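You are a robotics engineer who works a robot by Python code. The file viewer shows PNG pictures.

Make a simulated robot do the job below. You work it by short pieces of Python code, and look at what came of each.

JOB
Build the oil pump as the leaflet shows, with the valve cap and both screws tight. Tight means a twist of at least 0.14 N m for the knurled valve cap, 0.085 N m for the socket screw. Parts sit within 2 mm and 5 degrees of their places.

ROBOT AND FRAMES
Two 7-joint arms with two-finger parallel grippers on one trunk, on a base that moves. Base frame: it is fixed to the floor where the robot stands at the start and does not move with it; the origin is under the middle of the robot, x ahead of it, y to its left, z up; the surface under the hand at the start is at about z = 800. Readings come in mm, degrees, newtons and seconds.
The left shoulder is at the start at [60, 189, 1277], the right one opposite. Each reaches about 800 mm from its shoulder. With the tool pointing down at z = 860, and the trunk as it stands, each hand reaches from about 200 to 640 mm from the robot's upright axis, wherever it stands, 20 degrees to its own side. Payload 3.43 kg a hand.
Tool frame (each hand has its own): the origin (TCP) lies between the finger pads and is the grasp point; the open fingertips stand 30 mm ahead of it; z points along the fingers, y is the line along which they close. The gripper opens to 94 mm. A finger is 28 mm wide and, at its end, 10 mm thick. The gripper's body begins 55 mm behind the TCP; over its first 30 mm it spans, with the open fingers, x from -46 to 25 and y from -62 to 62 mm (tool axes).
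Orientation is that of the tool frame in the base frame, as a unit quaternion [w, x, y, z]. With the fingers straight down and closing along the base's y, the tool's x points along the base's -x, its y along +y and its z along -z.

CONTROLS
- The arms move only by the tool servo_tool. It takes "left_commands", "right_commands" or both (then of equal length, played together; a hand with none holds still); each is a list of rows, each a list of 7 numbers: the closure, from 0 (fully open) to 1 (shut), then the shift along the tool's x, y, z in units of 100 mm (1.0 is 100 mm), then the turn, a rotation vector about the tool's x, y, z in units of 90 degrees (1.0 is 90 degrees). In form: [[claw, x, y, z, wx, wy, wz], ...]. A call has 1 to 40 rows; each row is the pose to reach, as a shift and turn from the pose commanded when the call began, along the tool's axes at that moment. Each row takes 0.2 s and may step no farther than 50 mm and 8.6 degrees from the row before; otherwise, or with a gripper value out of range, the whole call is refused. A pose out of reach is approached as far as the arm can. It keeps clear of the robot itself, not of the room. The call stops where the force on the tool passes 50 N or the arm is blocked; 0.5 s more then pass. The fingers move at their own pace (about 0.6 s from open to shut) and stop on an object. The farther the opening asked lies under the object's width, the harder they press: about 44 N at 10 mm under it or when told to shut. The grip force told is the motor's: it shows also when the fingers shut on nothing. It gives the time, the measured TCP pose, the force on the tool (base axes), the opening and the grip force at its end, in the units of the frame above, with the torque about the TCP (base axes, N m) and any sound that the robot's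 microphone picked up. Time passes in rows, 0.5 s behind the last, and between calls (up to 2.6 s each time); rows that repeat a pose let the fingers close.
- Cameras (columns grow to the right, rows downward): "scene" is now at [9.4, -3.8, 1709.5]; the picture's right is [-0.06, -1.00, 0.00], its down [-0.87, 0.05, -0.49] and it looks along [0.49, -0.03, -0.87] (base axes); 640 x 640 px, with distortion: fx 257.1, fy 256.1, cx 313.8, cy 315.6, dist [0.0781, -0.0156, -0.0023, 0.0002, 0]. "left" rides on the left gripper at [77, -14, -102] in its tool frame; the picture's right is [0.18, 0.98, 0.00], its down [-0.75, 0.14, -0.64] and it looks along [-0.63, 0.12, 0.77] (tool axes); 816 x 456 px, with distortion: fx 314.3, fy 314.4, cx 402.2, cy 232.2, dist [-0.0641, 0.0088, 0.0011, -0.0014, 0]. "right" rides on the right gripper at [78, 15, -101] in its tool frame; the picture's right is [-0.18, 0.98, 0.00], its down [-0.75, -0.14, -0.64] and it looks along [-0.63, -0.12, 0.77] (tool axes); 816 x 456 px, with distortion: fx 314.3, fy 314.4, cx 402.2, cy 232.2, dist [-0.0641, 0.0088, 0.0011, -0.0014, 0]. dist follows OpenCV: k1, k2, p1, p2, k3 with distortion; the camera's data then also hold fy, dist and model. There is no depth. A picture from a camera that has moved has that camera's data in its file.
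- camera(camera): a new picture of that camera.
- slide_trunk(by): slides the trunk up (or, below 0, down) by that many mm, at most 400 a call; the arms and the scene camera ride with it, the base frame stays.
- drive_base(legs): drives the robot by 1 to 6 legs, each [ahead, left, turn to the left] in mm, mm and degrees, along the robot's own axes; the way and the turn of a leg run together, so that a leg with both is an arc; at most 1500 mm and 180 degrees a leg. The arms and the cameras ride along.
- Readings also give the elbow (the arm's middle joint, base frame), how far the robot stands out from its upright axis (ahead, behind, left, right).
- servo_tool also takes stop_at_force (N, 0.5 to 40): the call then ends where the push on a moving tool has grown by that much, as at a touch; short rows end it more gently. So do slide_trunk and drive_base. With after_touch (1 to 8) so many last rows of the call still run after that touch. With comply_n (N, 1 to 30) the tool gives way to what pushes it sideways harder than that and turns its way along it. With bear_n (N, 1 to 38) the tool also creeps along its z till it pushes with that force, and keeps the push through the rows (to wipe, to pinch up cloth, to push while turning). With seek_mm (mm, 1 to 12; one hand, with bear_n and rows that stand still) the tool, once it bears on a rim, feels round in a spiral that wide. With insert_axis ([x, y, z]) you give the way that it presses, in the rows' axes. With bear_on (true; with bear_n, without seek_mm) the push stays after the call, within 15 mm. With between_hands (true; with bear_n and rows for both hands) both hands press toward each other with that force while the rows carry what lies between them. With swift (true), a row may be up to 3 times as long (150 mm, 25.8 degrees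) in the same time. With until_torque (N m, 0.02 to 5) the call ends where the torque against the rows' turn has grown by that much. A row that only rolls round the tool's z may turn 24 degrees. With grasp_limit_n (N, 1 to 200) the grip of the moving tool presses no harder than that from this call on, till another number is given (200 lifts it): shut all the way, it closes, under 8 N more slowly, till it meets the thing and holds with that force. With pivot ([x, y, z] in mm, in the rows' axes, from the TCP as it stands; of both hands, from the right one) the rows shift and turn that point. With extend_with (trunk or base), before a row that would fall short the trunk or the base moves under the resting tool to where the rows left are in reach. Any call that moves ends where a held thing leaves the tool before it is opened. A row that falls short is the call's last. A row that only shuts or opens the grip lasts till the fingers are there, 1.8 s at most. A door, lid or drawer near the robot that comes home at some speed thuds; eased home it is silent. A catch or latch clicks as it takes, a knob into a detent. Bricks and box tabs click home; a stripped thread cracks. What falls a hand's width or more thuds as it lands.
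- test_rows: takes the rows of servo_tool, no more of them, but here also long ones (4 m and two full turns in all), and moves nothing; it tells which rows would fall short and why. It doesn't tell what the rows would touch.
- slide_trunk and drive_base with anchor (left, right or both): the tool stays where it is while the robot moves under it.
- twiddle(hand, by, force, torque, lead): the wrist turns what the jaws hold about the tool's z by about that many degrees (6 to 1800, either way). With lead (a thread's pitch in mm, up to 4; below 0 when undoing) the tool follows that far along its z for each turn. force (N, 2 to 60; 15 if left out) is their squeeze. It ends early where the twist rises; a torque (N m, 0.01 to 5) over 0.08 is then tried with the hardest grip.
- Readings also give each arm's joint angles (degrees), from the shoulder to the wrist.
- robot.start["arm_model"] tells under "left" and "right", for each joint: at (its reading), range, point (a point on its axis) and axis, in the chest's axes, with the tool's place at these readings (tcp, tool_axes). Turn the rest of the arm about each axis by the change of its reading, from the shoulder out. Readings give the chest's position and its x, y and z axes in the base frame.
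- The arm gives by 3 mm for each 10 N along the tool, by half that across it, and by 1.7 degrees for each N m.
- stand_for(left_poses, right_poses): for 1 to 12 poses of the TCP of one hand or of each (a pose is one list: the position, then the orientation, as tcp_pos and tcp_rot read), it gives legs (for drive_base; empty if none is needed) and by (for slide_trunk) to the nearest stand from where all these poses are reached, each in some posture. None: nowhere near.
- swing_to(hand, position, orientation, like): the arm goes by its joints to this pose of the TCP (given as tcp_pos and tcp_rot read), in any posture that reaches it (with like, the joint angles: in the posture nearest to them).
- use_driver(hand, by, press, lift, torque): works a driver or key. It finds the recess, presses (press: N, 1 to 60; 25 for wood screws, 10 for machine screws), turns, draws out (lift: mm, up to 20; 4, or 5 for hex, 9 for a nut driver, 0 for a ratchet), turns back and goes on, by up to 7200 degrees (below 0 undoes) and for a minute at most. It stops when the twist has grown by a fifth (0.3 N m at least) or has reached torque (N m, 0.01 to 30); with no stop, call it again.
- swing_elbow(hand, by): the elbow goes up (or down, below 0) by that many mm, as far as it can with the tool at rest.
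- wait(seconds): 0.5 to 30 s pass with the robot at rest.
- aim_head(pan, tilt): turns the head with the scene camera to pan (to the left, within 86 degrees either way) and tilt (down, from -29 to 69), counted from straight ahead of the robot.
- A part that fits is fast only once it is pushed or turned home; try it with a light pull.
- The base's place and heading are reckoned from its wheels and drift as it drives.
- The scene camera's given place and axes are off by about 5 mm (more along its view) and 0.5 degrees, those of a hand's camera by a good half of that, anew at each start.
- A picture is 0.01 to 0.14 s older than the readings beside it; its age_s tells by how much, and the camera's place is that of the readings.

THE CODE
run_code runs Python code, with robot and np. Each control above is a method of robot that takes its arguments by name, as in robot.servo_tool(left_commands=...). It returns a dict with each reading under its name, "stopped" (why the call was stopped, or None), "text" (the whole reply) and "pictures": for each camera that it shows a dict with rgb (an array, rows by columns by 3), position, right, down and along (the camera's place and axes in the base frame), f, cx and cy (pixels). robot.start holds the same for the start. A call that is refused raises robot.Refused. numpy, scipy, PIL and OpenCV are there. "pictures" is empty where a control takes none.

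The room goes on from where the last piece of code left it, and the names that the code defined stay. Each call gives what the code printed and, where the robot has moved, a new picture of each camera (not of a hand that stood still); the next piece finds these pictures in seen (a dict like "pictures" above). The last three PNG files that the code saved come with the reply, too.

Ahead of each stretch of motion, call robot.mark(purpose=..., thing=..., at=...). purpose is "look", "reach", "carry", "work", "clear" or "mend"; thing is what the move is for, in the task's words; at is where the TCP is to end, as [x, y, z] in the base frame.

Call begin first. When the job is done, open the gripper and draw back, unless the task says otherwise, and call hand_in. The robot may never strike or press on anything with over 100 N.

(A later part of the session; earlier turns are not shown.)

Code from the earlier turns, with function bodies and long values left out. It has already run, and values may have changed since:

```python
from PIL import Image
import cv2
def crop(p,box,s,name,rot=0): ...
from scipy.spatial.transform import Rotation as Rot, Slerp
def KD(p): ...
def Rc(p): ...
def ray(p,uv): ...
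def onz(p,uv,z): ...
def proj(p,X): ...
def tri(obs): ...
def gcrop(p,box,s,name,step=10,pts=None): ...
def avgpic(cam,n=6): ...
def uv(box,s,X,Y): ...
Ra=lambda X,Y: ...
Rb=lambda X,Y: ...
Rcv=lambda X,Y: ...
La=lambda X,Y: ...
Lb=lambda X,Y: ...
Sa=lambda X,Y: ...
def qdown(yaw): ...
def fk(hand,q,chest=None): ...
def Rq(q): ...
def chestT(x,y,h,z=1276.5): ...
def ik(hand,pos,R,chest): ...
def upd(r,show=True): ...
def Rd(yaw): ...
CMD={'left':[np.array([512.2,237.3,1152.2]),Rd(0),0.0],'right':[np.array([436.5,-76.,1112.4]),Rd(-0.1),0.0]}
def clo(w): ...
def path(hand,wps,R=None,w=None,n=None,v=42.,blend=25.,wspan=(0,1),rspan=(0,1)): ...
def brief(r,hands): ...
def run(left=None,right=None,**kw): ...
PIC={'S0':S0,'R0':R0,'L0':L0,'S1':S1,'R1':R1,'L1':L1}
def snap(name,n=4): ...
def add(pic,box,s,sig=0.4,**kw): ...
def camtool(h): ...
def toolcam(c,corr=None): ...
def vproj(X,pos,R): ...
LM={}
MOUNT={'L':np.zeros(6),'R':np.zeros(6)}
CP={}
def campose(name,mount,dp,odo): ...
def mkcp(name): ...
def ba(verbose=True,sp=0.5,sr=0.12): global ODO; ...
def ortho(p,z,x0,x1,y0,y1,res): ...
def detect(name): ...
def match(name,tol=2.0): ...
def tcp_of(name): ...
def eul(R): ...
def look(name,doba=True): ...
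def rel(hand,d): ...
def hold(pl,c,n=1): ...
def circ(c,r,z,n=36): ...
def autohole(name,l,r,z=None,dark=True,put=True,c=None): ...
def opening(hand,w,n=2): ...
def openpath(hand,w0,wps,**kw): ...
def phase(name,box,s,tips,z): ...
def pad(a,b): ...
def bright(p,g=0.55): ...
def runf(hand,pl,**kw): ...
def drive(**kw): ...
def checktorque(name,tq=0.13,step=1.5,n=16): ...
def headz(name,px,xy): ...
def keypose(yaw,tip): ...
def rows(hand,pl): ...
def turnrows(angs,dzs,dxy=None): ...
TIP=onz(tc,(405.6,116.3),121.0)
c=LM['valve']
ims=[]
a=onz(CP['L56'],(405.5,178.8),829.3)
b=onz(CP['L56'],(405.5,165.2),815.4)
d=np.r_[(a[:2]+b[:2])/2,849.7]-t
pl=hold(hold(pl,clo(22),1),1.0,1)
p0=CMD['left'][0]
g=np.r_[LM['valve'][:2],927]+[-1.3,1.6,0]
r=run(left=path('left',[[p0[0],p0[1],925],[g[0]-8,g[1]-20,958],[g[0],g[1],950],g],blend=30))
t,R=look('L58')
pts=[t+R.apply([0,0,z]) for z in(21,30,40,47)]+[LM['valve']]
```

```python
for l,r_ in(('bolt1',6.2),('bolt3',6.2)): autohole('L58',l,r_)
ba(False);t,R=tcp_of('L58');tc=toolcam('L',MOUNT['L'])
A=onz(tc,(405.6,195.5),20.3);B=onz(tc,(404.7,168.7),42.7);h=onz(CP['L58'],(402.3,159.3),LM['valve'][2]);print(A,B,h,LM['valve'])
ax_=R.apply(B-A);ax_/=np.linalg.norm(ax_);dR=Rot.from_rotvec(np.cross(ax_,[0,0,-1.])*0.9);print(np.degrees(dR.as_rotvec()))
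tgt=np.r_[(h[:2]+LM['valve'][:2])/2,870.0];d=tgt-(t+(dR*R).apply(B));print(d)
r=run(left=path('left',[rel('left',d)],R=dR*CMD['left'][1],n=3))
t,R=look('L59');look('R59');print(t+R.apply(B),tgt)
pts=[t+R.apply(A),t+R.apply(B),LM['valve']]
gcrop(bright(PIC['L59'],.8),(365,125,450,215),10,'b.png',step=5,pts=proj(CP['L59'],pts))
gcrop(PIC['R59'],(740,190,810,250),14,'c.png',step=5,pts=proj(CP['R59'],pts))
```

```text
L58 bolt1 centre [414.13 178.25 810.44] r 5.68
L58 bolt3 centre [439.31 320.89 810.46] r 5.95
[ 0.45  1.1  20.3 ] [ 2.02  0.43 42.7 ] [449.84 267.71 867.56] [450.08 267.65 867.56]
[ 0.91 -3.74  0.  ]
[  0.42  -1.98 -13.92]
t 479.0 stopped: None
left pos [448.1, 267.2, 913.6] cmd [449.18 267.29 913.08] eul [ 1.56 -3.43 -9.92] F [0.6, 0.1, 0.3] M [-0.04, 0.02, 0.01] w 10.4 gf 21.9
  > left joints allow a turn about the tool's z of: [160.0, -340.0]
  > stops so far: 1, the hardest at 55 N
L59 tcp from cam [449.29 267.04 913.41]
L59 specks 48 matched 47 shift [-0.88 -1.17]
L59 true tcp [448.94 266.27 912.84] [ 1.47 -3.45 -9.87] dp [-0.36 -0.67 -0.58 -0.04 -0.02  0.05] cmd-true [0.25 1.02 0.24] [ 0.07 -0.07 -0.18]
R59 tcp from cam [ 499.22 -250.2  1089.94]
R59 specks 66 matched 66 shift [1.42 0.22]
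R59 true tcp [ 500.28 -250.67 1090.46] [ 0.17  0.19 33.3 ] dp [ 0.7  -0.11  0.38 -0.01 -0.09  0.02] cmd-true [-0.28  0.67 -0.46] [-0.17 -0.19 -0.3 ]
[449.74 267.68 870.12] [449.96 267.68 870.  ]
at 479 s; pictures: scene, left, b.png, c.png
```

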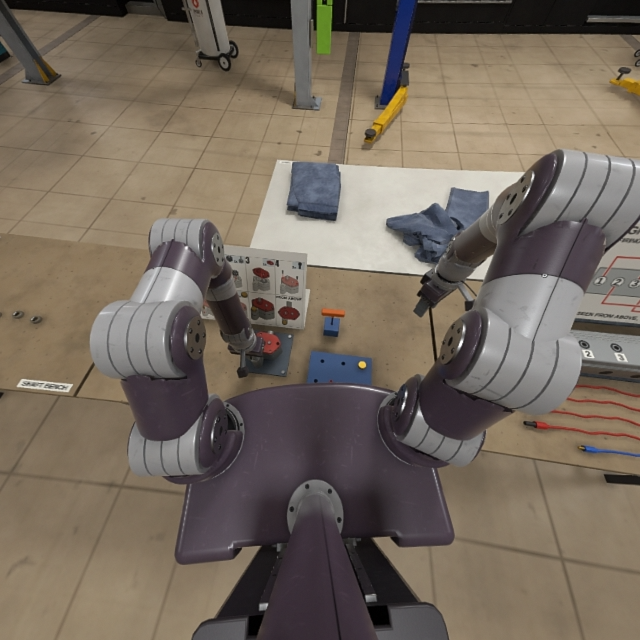

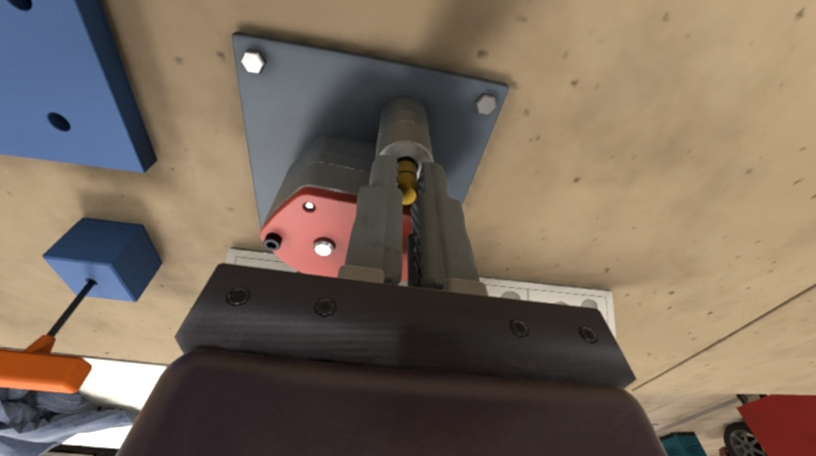

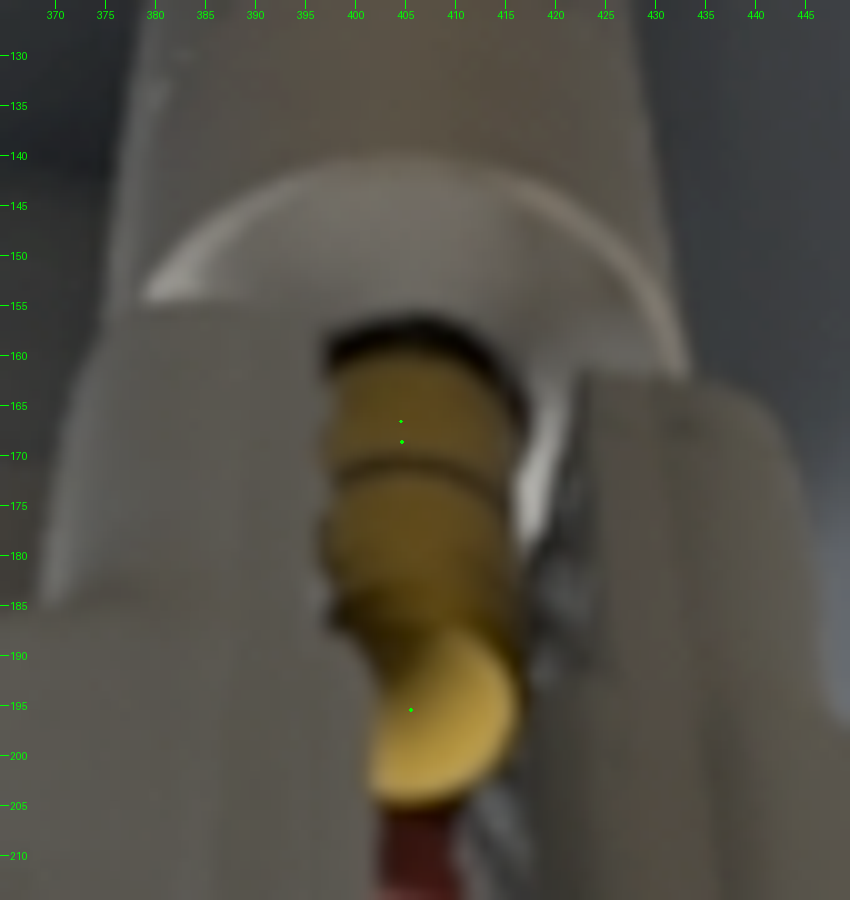

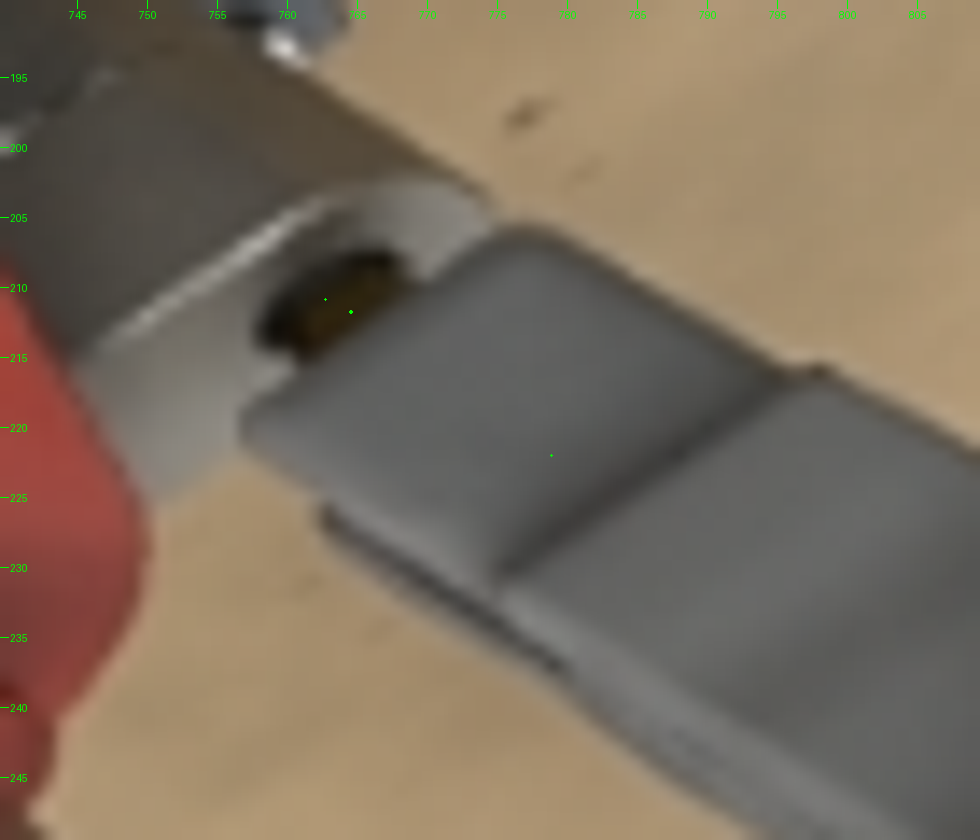

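```python
r=runf('left',path('left',[rel('left',[0.15,0.1,-12.8])],n=5),stop_at_force=5)
t,R=look('L60');print(t+R.apply(B))
gcrop(bright(PIC['L60'],.8),(365,125,450,215),10,'b.png',step=5,pts=proj(CP['L60'],[t+R.apply(A),LM['valve']]))
```

```text
t 480.3 stopped: None
left pos [448.8, 264.9, 901.3] cmd [449.33 267.39 900.28] eul [ 1.56 -3.43 -9.92] F [0.6, 0.5, 4.2] M [0.02, 0.07, -0.01] w 10.4 gf 21.9
  > left joints allow a turn about the tool's z of: [160.0, -340.0]
  > stops so far: 1, the hardest at 55 N
L60 tcp from cam [449.49 266.44 900.11]
L60 specks 53 matched 37 shift [0.47 0.91]
L60 true tcp [449.06 266.34 901.11] [ 1.51 -3.47 -9.9 ] dp [-0.48 -0.03  0.96 -0.   -0.05  0.  ] cmd-true [ 0.28  1.05 -0.83] [ 0.04 -0.05 -0.15]
[449.88 267.78 858.39]
at 480 s; pictures: scene, left, b.png
```

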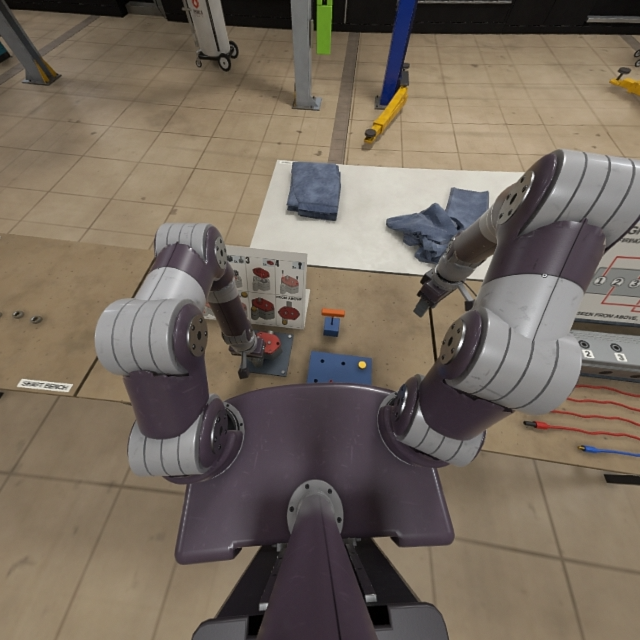

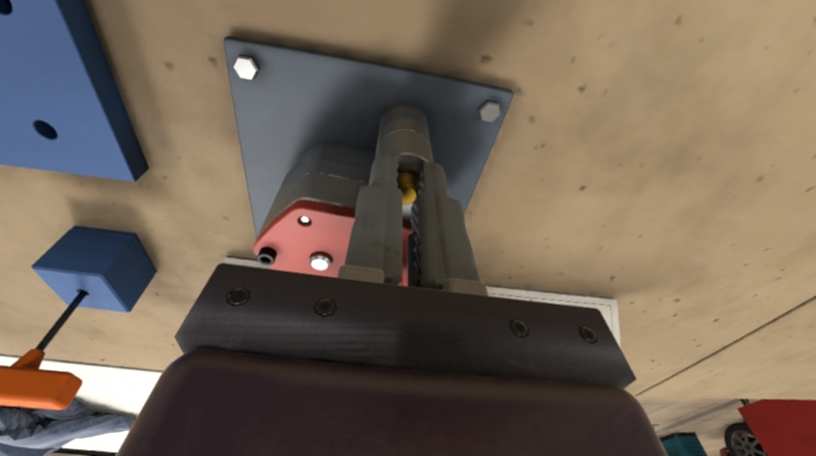

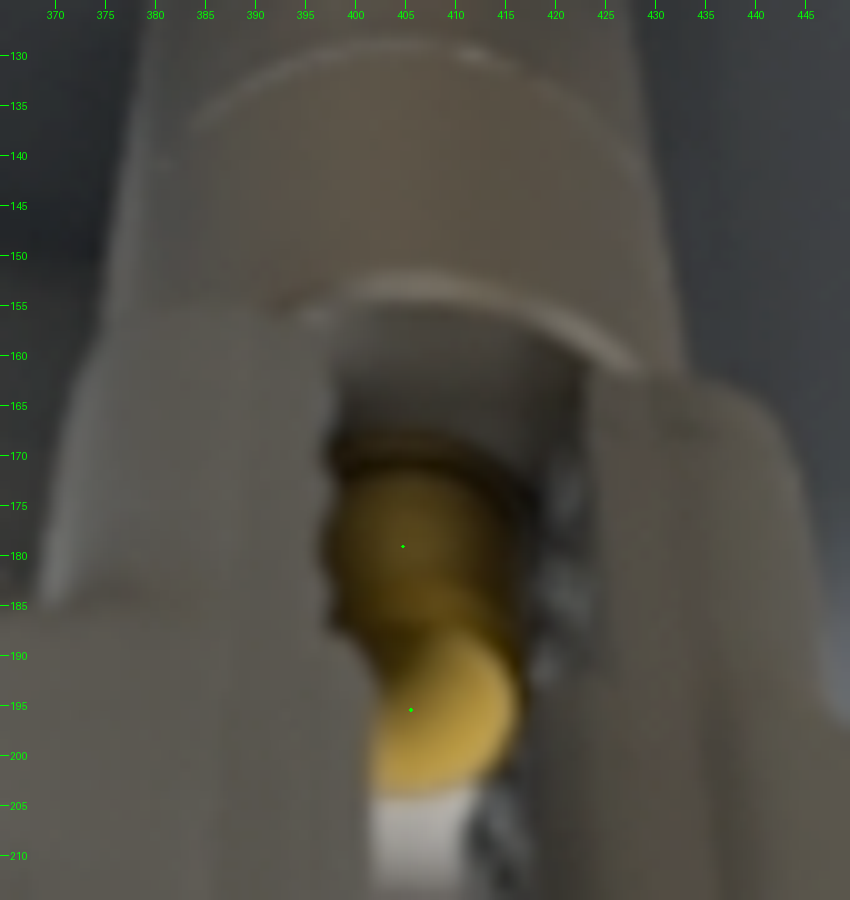

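```python
robot.mark(purpose='clear',thing='brass valve plunger',at=[450,268,935])
p0=CMD['left'][0]
pre=[(p0+[0,0,1.0],CMD['left'][1],clo(22))]*2
c_=CMD['left'][2];CMD['left'][2]=clo(22);pl=pre+path('left',[p0+[0,0,35]],R=Rd(-10),n=3,rspan=(0.3,1));CMD['left'][2]=c_
r=run(left=pl)
look('L61')
gcrop(bright(PIC['L61'],.6),(365,110,450,200),10,'a.png',step=5,pts=proj(CP['L61'],[LM['valve']]))
```

```text
t 481.8 stopped: None
left pos [449.2, 266.8, 935.1] cmd [449.33 267.39 935.28] eul [ 0.22  0.13 -9.87] F [0.4, -0.1, 0.0] M [0.02, 0.03, 0.05] w 21.5 gf 0.1
  > left joints allow a turn about the tool's z of: [320.0, -340.0]
  > stops so far: 1, the hardest at 55 N
L61 tcp from cam [448.79 266.92 936.57]
L61 specks 54 matched 42 shift [-0.78 -0.73]
L61 true tcp [449.26 266.66 935.8 ] [ 0.22  0.06 -9.86] dp [ 0.34 -0.26 -0.87  0.03  0.06  0.08] cmd-true [ 0.07  0.73 -0.53] [-0.22 -0.06 -0.14]
at 482 s; pictures: scene, left, a.png
```

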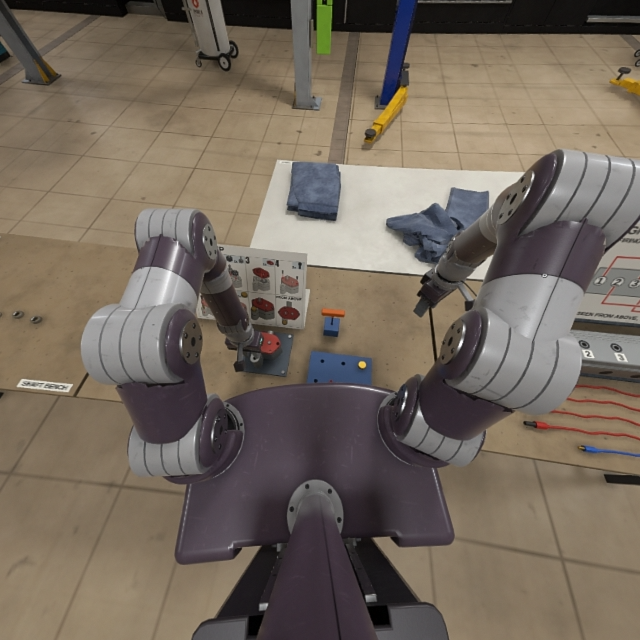

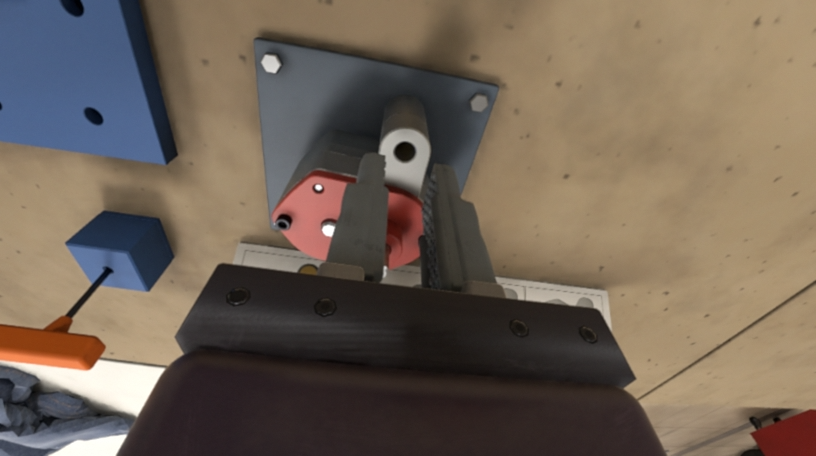

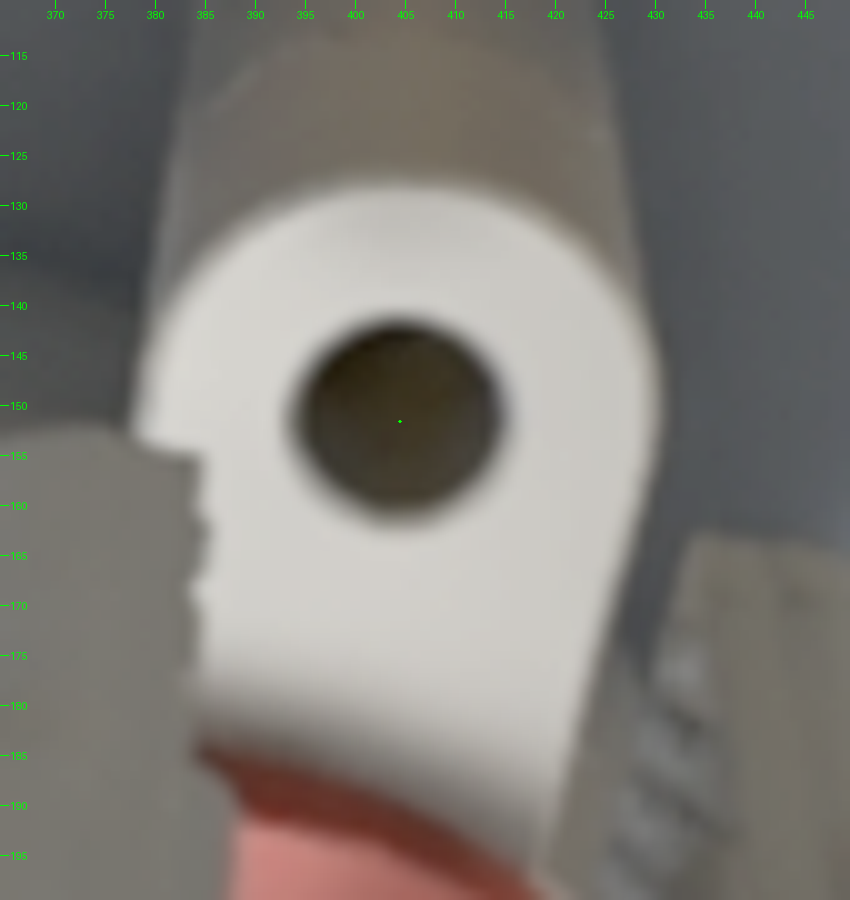

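```python
autohole('L61','valve',6.5)
g=np.r_[LM['spring'][:2],852]+[-1.3,2.0,-0.3]
robot.mark(purpose='reach',thing='red valve spring',at=[366,15,852])
r=run(left=path('left',[[g[0],g[1],912],g],w=25,blend=30))
t,R=look('L62')
gcrop(bright(PIC['L62'],.8),(365,135,450,225),10,'a.png',step=5,pts=proj(CP['L62'],[LM['spring'],np.r_[LM['spring'][:2],815.4]]))
print(LM['spring'])
```

```text
L61 valve centre [450.08 267.65 867.58] r 6.4
t 484.7 stopped: None
left pos [365.4, 14.3, 850.0] cmd [364.59  16.7  851.7 ] eul [ 0.34  0.03 -9.87] F [-0.5, -0.9, -0.7] M [0.0, -0.01, 0.0] w 24.8 gf 0.1
  > left joints allow a turn about the tool's z of: [360.0, -290.0]
  > stops so far: 1, the hardest at 55 N
L62 tcp from cam [365.21  15.3  851.55]
L62 specks 28 matched 18 shift [-1.28  0.7 ]
L62 true tcp [365.11  14.87 850.97] [ 0.28  0.09 -9.76] dp [ 0.02 -0.5  -0.48  0.05  0.02 -0.05] cmd-true [-0.51  1.83  0.73] [-0.28 -0.09 -0.24]
[365.89  14.72 832.45]
at 485 s; pictures: scene, left, a.png
```

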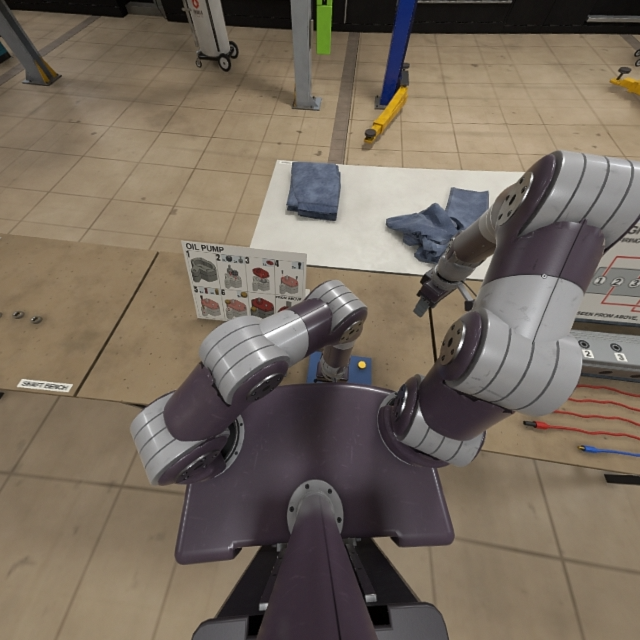

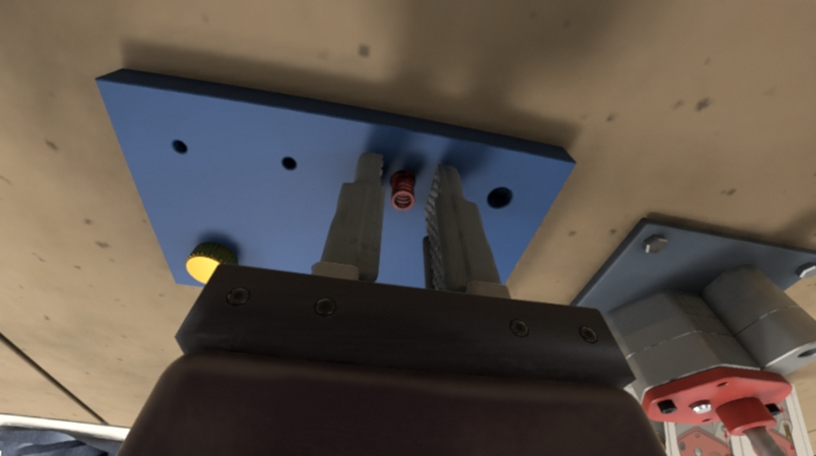

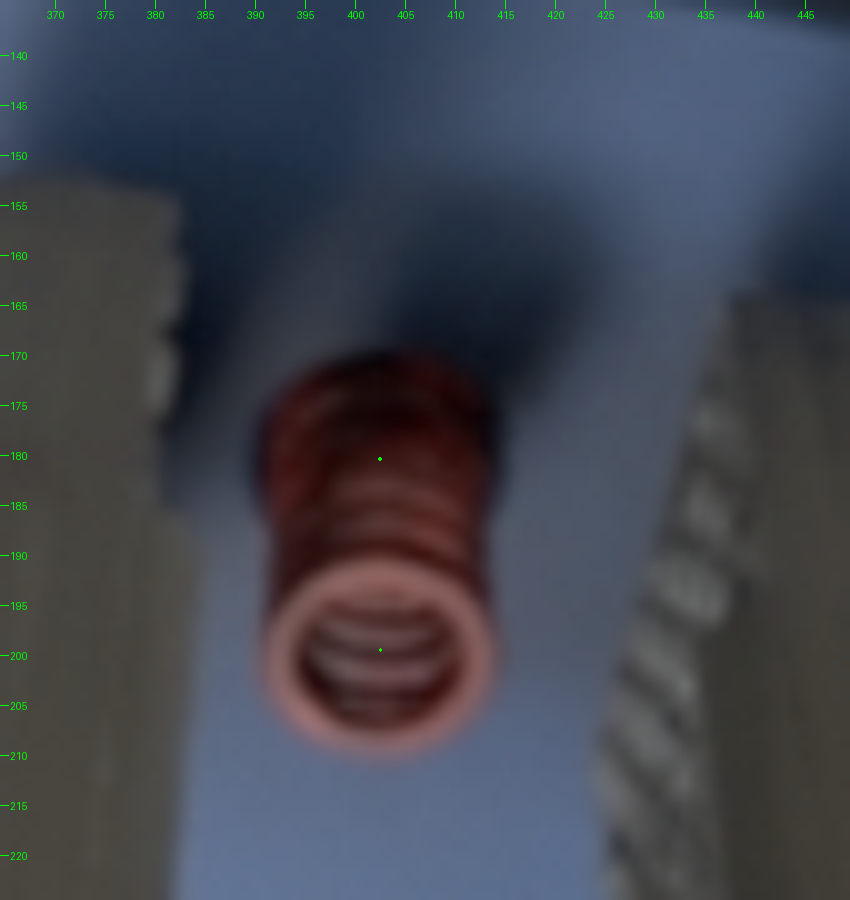

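```python
p=rel('left',[0.4,-1.0,0.6]);Rc_=CMD['left'][1]
r=run(left=[(p,Rc_,clo(24)),(p,Rc_,1.0)],grasp_limit_n=14)
t63,R63=look('L63')
assert 8<r['left_grip_width']<13
robot.mark(purpose='carry',thing='red valve spring',at=[450,268,902])
p0=CMD['left'][0];g=np.r_[LM['valve'][:2],926]+[0,0.8,0]
r=run(left=path('left',[[p0[0],p0[1],925],[g[0]-8,g[1]-20,958],[g[0],g[1],950],g],blend=30))
t,R=look('L64');look('R64')
pts=[t+R.apply([0,0.9,z]) for z in(19,30,40,47)]+[LM['valve']]
gcrop(bright(PIC['L63'],.8),(365,125,450,215),10,'a.png',step=5,pts=proj(CP['L63'],[LM['spring'],np.r_[LM['spring'][:2],815.4]]))
gcrop(bright(PIC['L64'],.8),(365,125,450,215),10,'b.png',step=5,pts=proj(CP['L64'],pts))
gcrop(PIC['R64'],(740,190,810,250),14,'c.png',step=5,pts=proj(CP['R64'],pts))
```

```text
t 486.1 stopped: None
left pos [366.6, 13.7, 852.0] cmd [364.99  15.7  852.3 ] eul [ 0.22  0.13 -9.64] F [0.8, -0.1, 0.9] M [0.02, -0.03, 0.03] w 9.5 gf 23.7
  > left joints allow a turn about the tool's z of: [360.0, -290.0]
  > stops so far: 1, the hardest at 55 N
L63 tcp from cam [366.49  13.83 852.18]
L63 specks 28 matched 27 shift [ 0.01 -0.12]
L63 true tcp [366.09  13.88 851.88] [ 0.19  0.23 -9.77] dp [-0.21  0.26 -0.16 -0.06 -0.05 -0.  ] cmd-true [-1.1   1.82  0.42] [-0.19 -0.23 -0.23]
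t 489.0 stopped: None
left pos [450.5, 266.6, 925.2] cmd [450.09 268.47 926.  ] eul [-0.01  0.11 -9.76] F [0.5, 0.3, -0.3] M [0.01, 0.01, 0.03] w 9.5 gf 23.2
  > left joints allow a turn about the tool's z of: [160.0, -340.0]
  > stops so far: 1, the hardest at 55 N
L64 tcp from cam [451.56 267.17 925.84]
L64 specks 53 matched 52 shift [-0.85 -0.82]
L64 true tcp [451.12 266.77 925.47] [-0.02  0.11 -9.82] dp [-0.43 -0.29 -0.37 -0.05  0.01 -0.  ] cmd-true [-1.03  1.7   0.53] [ 0.02 -0.11 -0.18]
R64 tcp from cam [ 499.12 -250.1  1089.94]
R64 specks 67 matched 66 shift [0.19 0.13]
R64 true tcp [ 500.23 -250.75 1090.42] [ 0.16  0.16 33.31] dp [ 0.7  -0.33  0.28  0.03  0.1  -0.04] cmd-true [-0.23  0.75 -0.42] [-0.16 -0.16 -0.31]
at 489 s; pictures: scene, left, a.png, b.png, c.png
```

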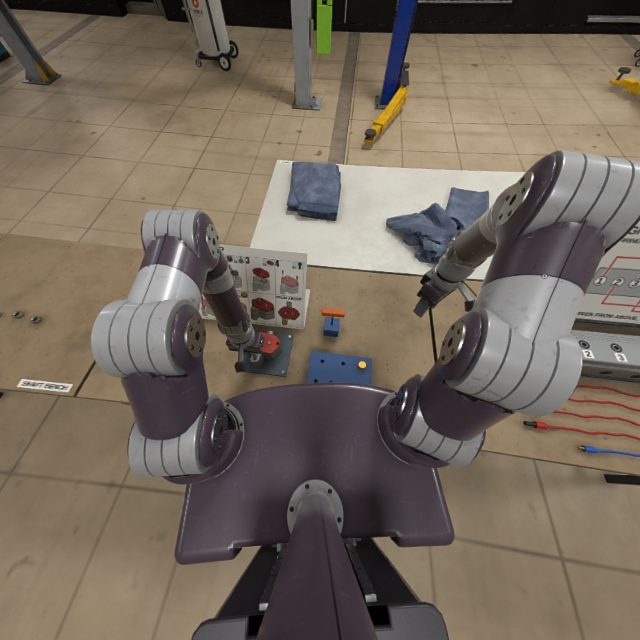

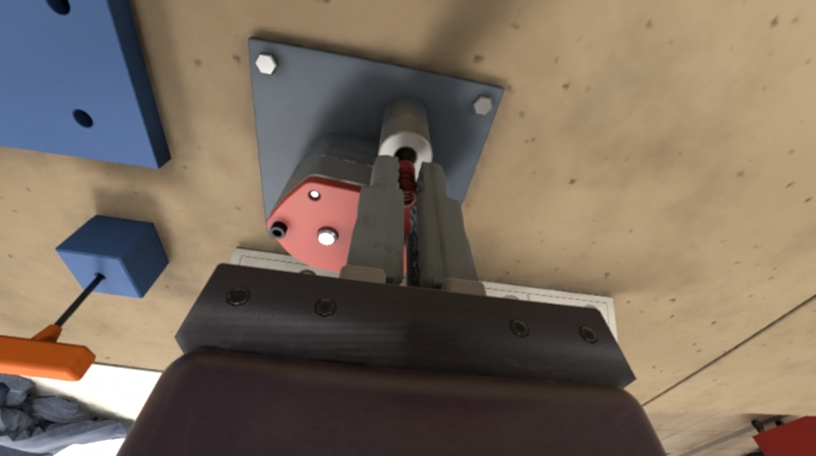

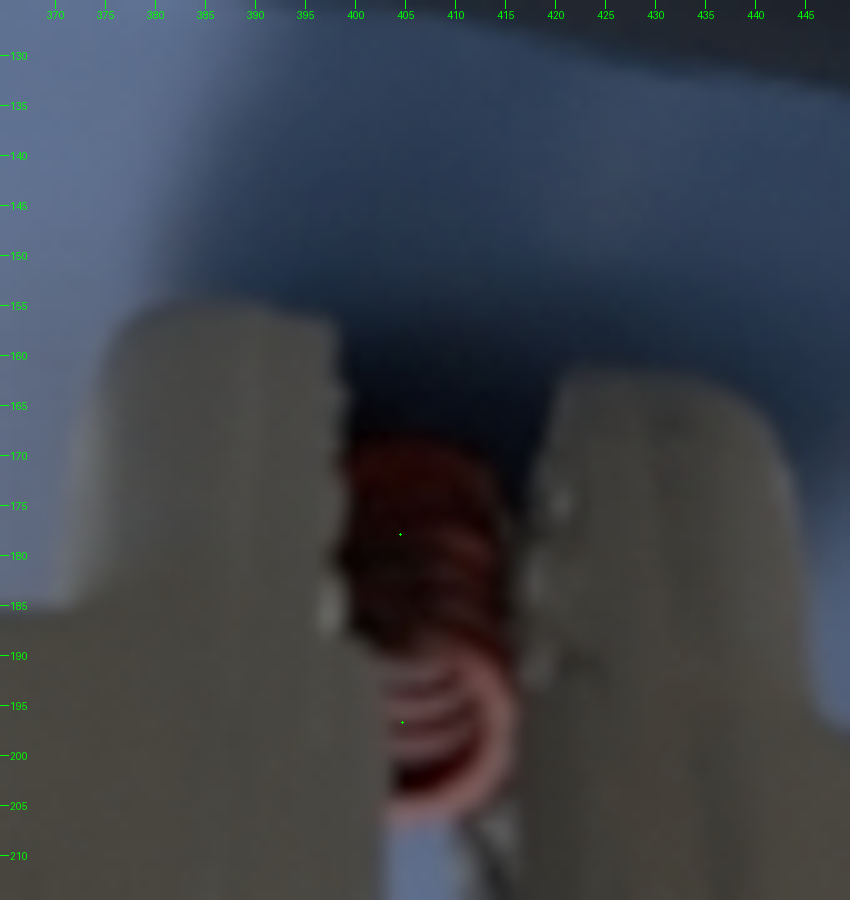

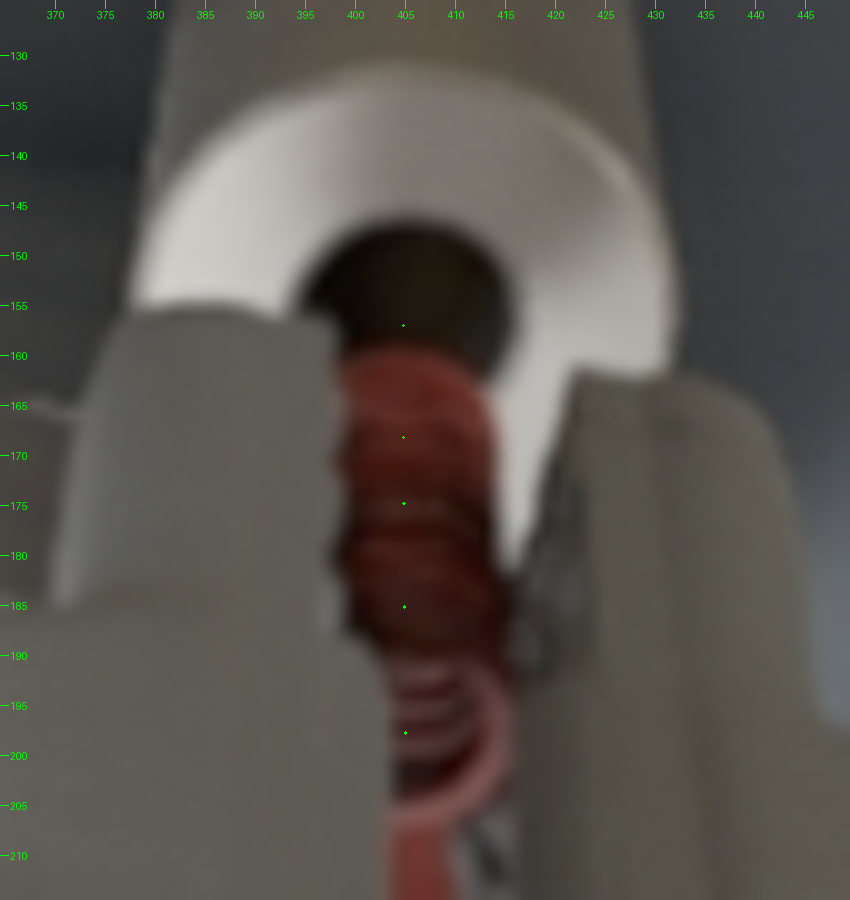

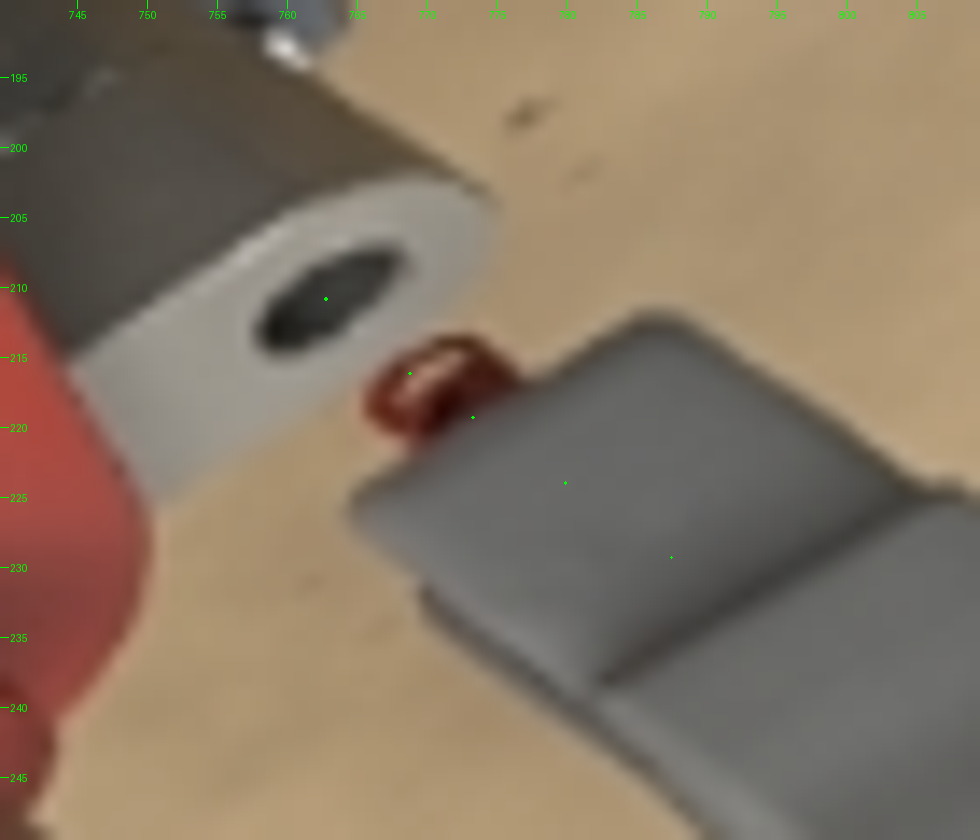

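```python
tc=toolcam('L',MOUNT['L']);B=onz(tc,(404.2,168.3),46);h=onz(CP['L64'],(405.1,156.6),LM['valve'][2]);d=(h+LM['valve'])/2-(t+R.apply(B));print(B,h,d)
r=runf('left',path('left',[rel('left',[d[0],d[1],-5]),rel('left',[d[0],d[1],902.0-t[2]])],n=7,blend=2),stop_at_force=5)
t,R=look('L65');print(t+R.apply(B))
gcrop(bright(PIC['L65'],.8),(365,125,450,215),10,'b.png',step=5,pts=proj(CP['L65'],[LM['valve']]))
```

```text
[ 0.44  0.46 46.  ] [449.84 267.8  867.61] [ -0.7    0.45 -11.86]
t 490.6 stopped: stopped in row 5 (left hand): the force on the tool changed by as much as was asked; the commanded pose now lies on the row's line, as far along as the tool got
left pos [449.6, 268.2, 914.3] cmd [449.36 268.15 912.9 ] eul [ 0.    0.   -9.76] F [0.4, -0.8, 1.0] M [-0.04, -0.03, 0.02] w 9.5 gf 23.4
  > left joints allow a turn about the tool's z of: [320.0, -340.0]
  > stops so far: 1, the hardest at 55 N
  > stopped in row 5 (left hand): the force on the tool changed by as much as was asked; the commanded pose now lies on the row's line, as far along as the tool got
L65 tcp from cam [449.36 268.15 912.9 ]
L65 specks 51 matched 49 shift [-0.29 -0.74]
L65 true tcp [449.48 268.08 912.91] [-0.   -0.02 -9.81] dp [ 0.08  0.01 -0.02 -0.09  0.03 -0.02] cmd-true [-0.09  0.84 -0.71] [ 0.    0.02 -0.19]
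[449.14 268.6  866.91]
at 491 s; pictures: scene, left, b.png
```

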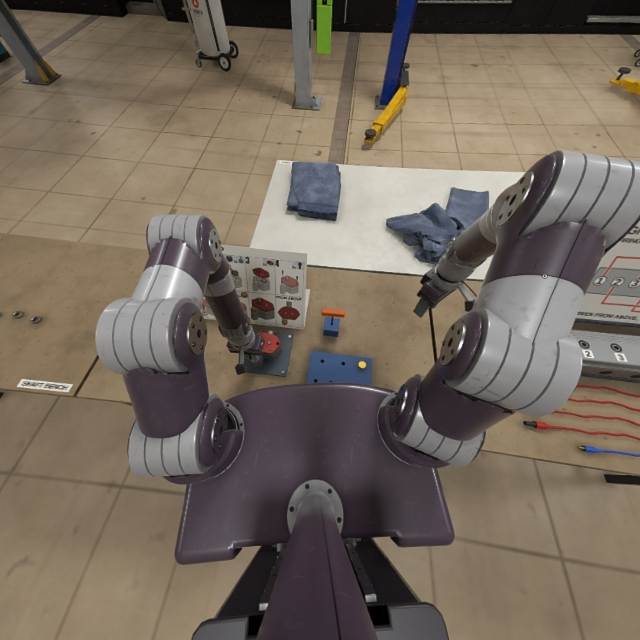

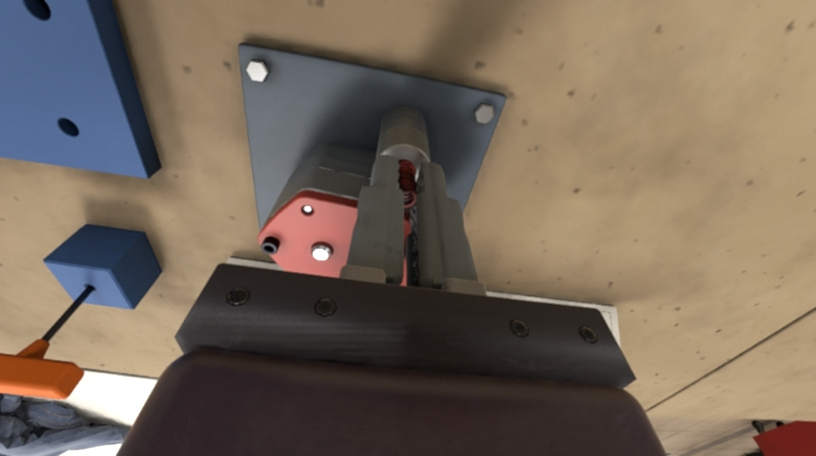

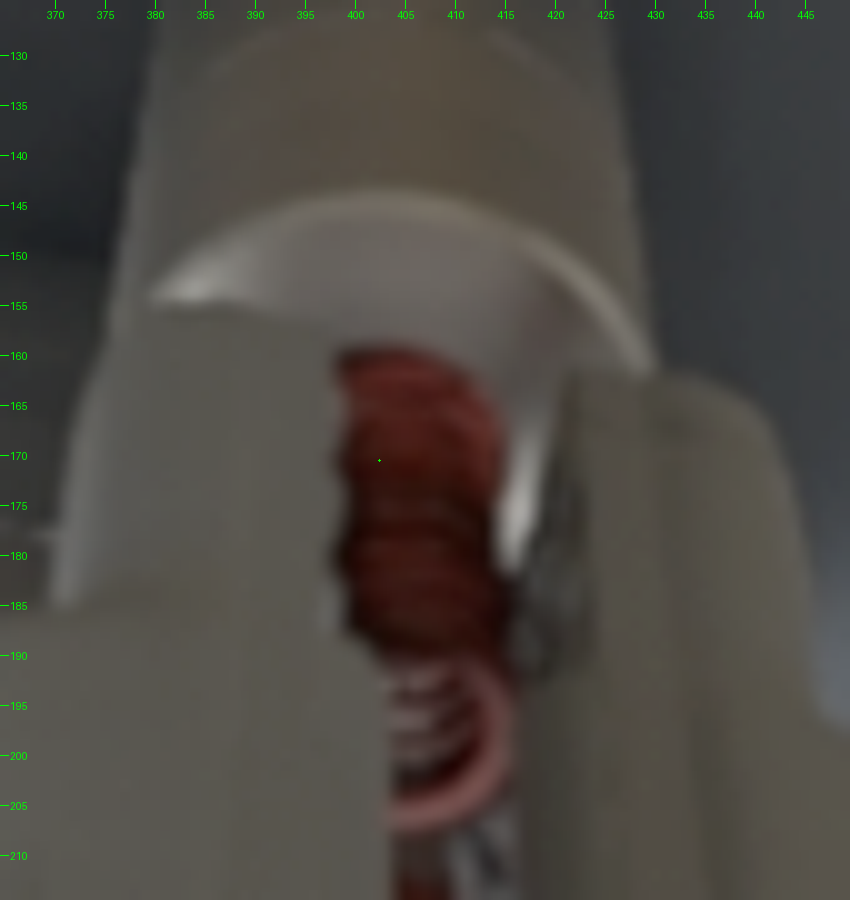

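```python
d=LM['valve']-(t+R.apply(B));print(d);p0,Rc_,_=CMD['left']
pl=[(p0+[d[0]*.9,d[1]*.9,z],Rc_,1.0) for z in(0.8,0.4,-2,-5.5,-9,-11)]
r=runf('left',pl,stop_at_force=5)
t,R=look('L66');print(t+R.apply(B))
gcrop(bright(PIC['L66'],.8),(365,125,450,215),10,'b.png',step=5,pts=proj(CP['L66'],[LM['valve']]))
gcrop(bright(PIC['L56'],.7),(105,200,185,265),12,'a.png',step=5,pts=proj(CP['L56'],np.vstack([circ(LM['cap'],13,LM['cap'][2]),circ(LM['cap'],13,815.5)])))
gcrop(bright(PIC['L17'],.7),(470,235,545,300),12,'c.png',step=5,pts=proj(CP['L17'],np.vstack([circ(LM['cap'],13,LM['cap'][2]),circ(LM['cap'],13,815.5)])))
```

```text
[ 0.96 -0.92  0.7 ]
t 492.2 stopped: None
left pos [450.6, 266.8, 901.7] cmd [450.26 268.09 901.2 ] eul [-0.01  0.11 -9.76] F [-0.6, 0.0, -1.1] M [-0.01, 0.01, -0.06] w 9.5 gf 23.6
  > left joints allow a turn about the tool's z of: [160.0, -340.0]
  > stops so far: 1, the hardest at 55 N
L66 tcp from cam [451.16 266.57 901.84]
L66 specks 52 matched 50 shift [-1.15  0.66]
L66 true tcp [450.61 266.76 901.93] [ 0.01  0.09 -9.82] dp [-0.6   0.25  0.05  0.04  0.07  0.07] cmd-true [-0.35  1.32 -0.73] [-0.01 -0.09 -0.18]
[450.18 267.31 855.93]
at 492 s; pictures: scene, left, b.png, a.png, c.png
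```

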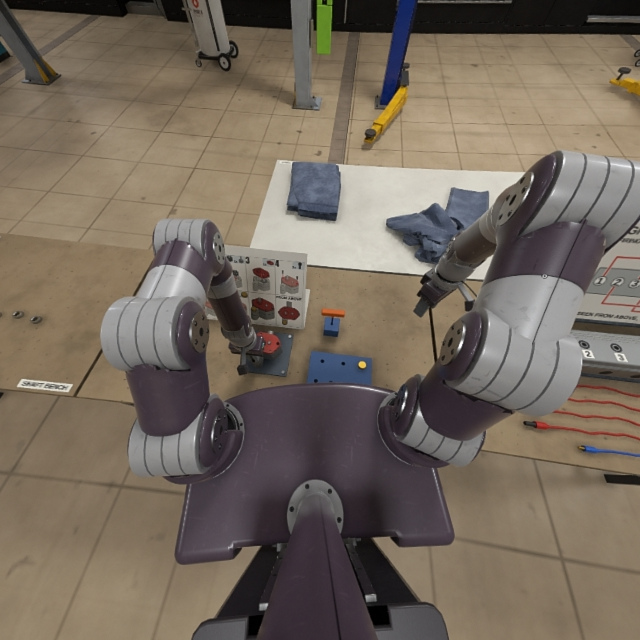

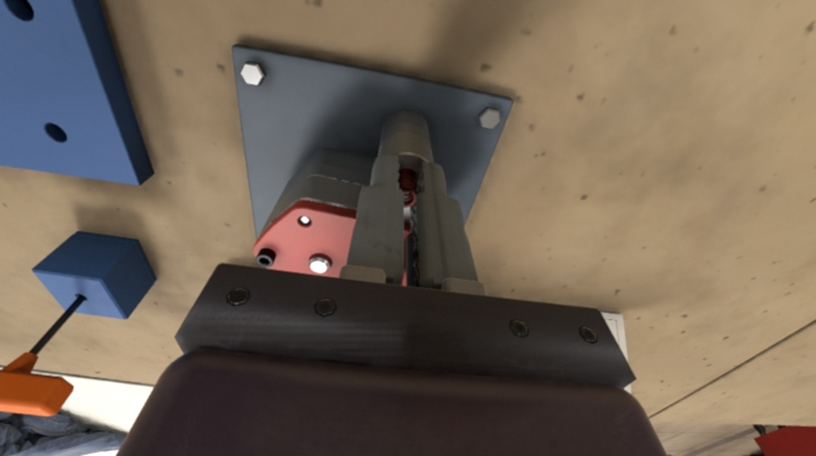

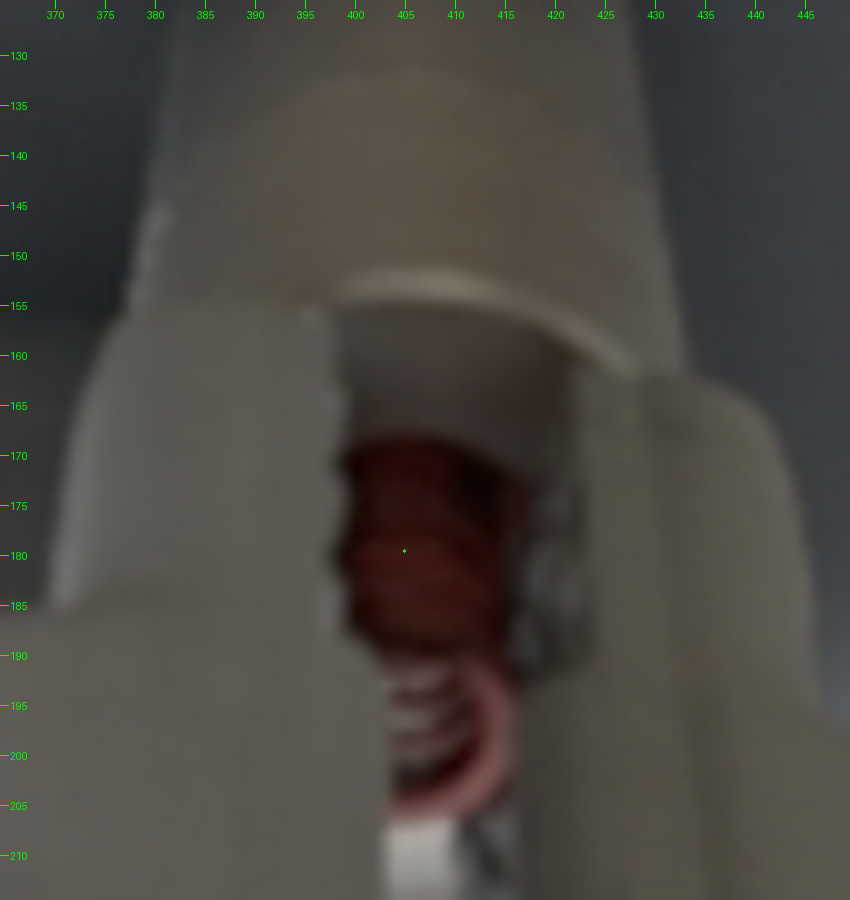

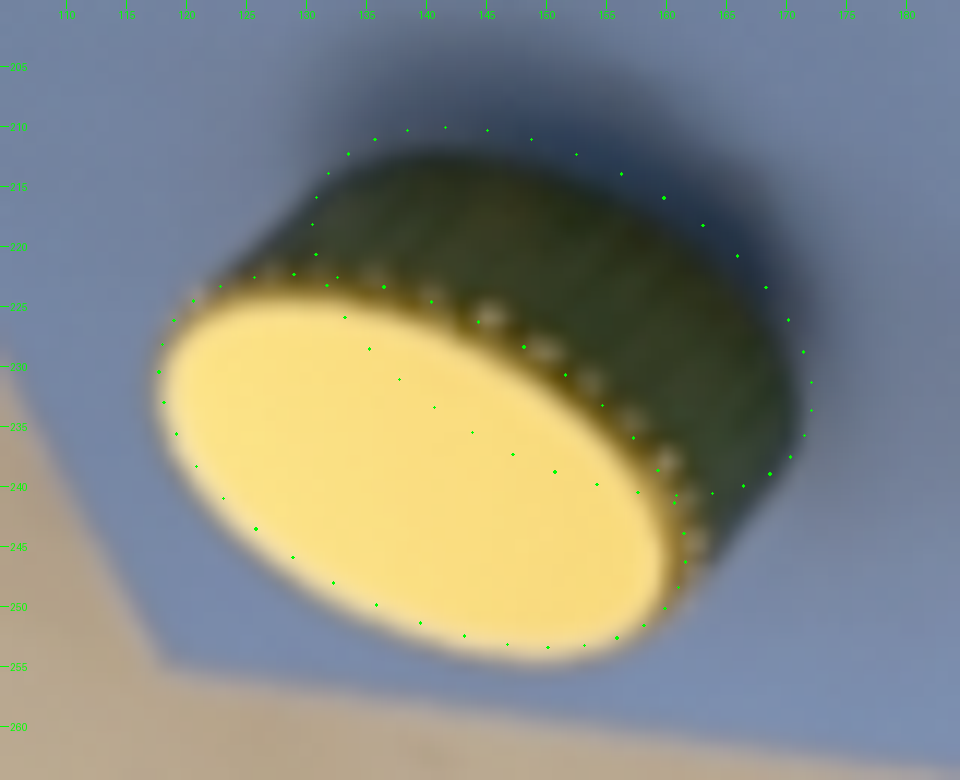

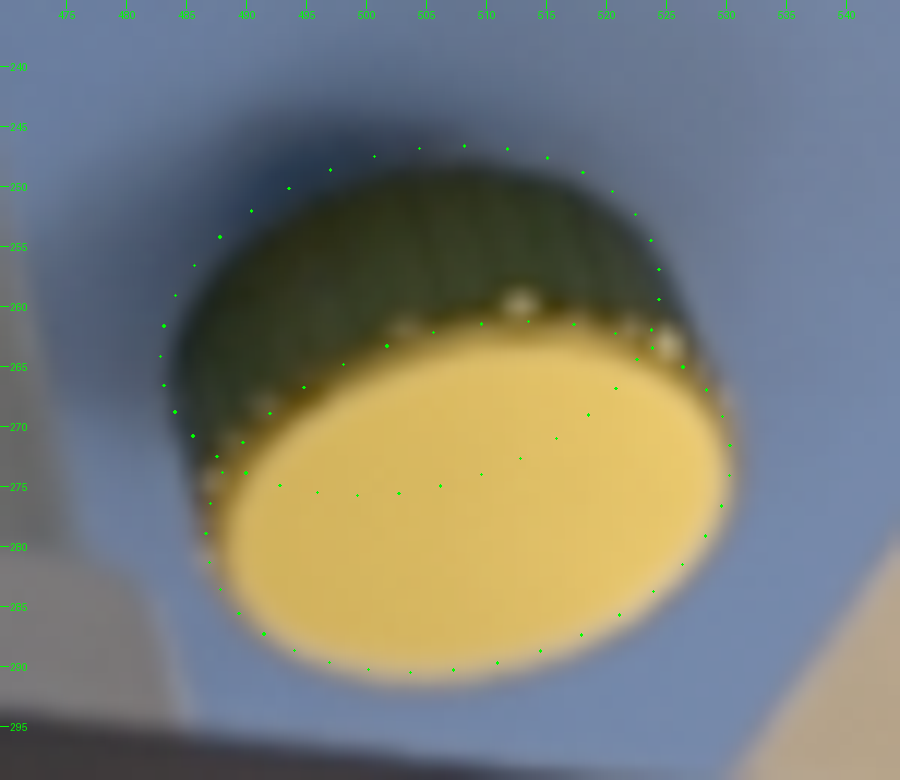

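```python
robot.mark(purpose='clear',thing='red valve spring',at=[450,268,937])
r=run(left=openpath('left',22,[rel('left',[0,0,36])],n=3,w=28))
look('L67')
gcrop(bright(PIC['L67'],.6),(365,110,450,200),10,'a.png',step=5,pts=proj(CP['L67'],[LM['valve']-[0,0,z] for z in(0,5,10)]))
```

```text
t 493.8 stopped: None
left pos [448.5, 266.8, 937.3] cmd [450.26 268.09 937.2 ] eul [ 0.13 -0.22 -9.76] F [-0.4, -0.3, -0.4] M [0.0, -0.01, 0.01] w 27.6 gf 0.1
  > left joints allow a turn about the tool's z of: [320.0, -340.0]
  > stops so far: 1, the hardest at 55 N
L67 tcp from cam [448.48 269.02 938.13]
L67 specks 55 matched 55 shift [ 0.52 -2.11]
L67 true tcp [449.11 267.34 938.26] [ 0.15 -0.33 -9.84] dp [ 0.42 -1.56 -0.03 -0.04 -0.02 -0.05] cmd-true [ 1.15  0.75 -1.06] [-0.15  0.33 -0.16]
at 494 s; pictures: scene, left, a.png
```

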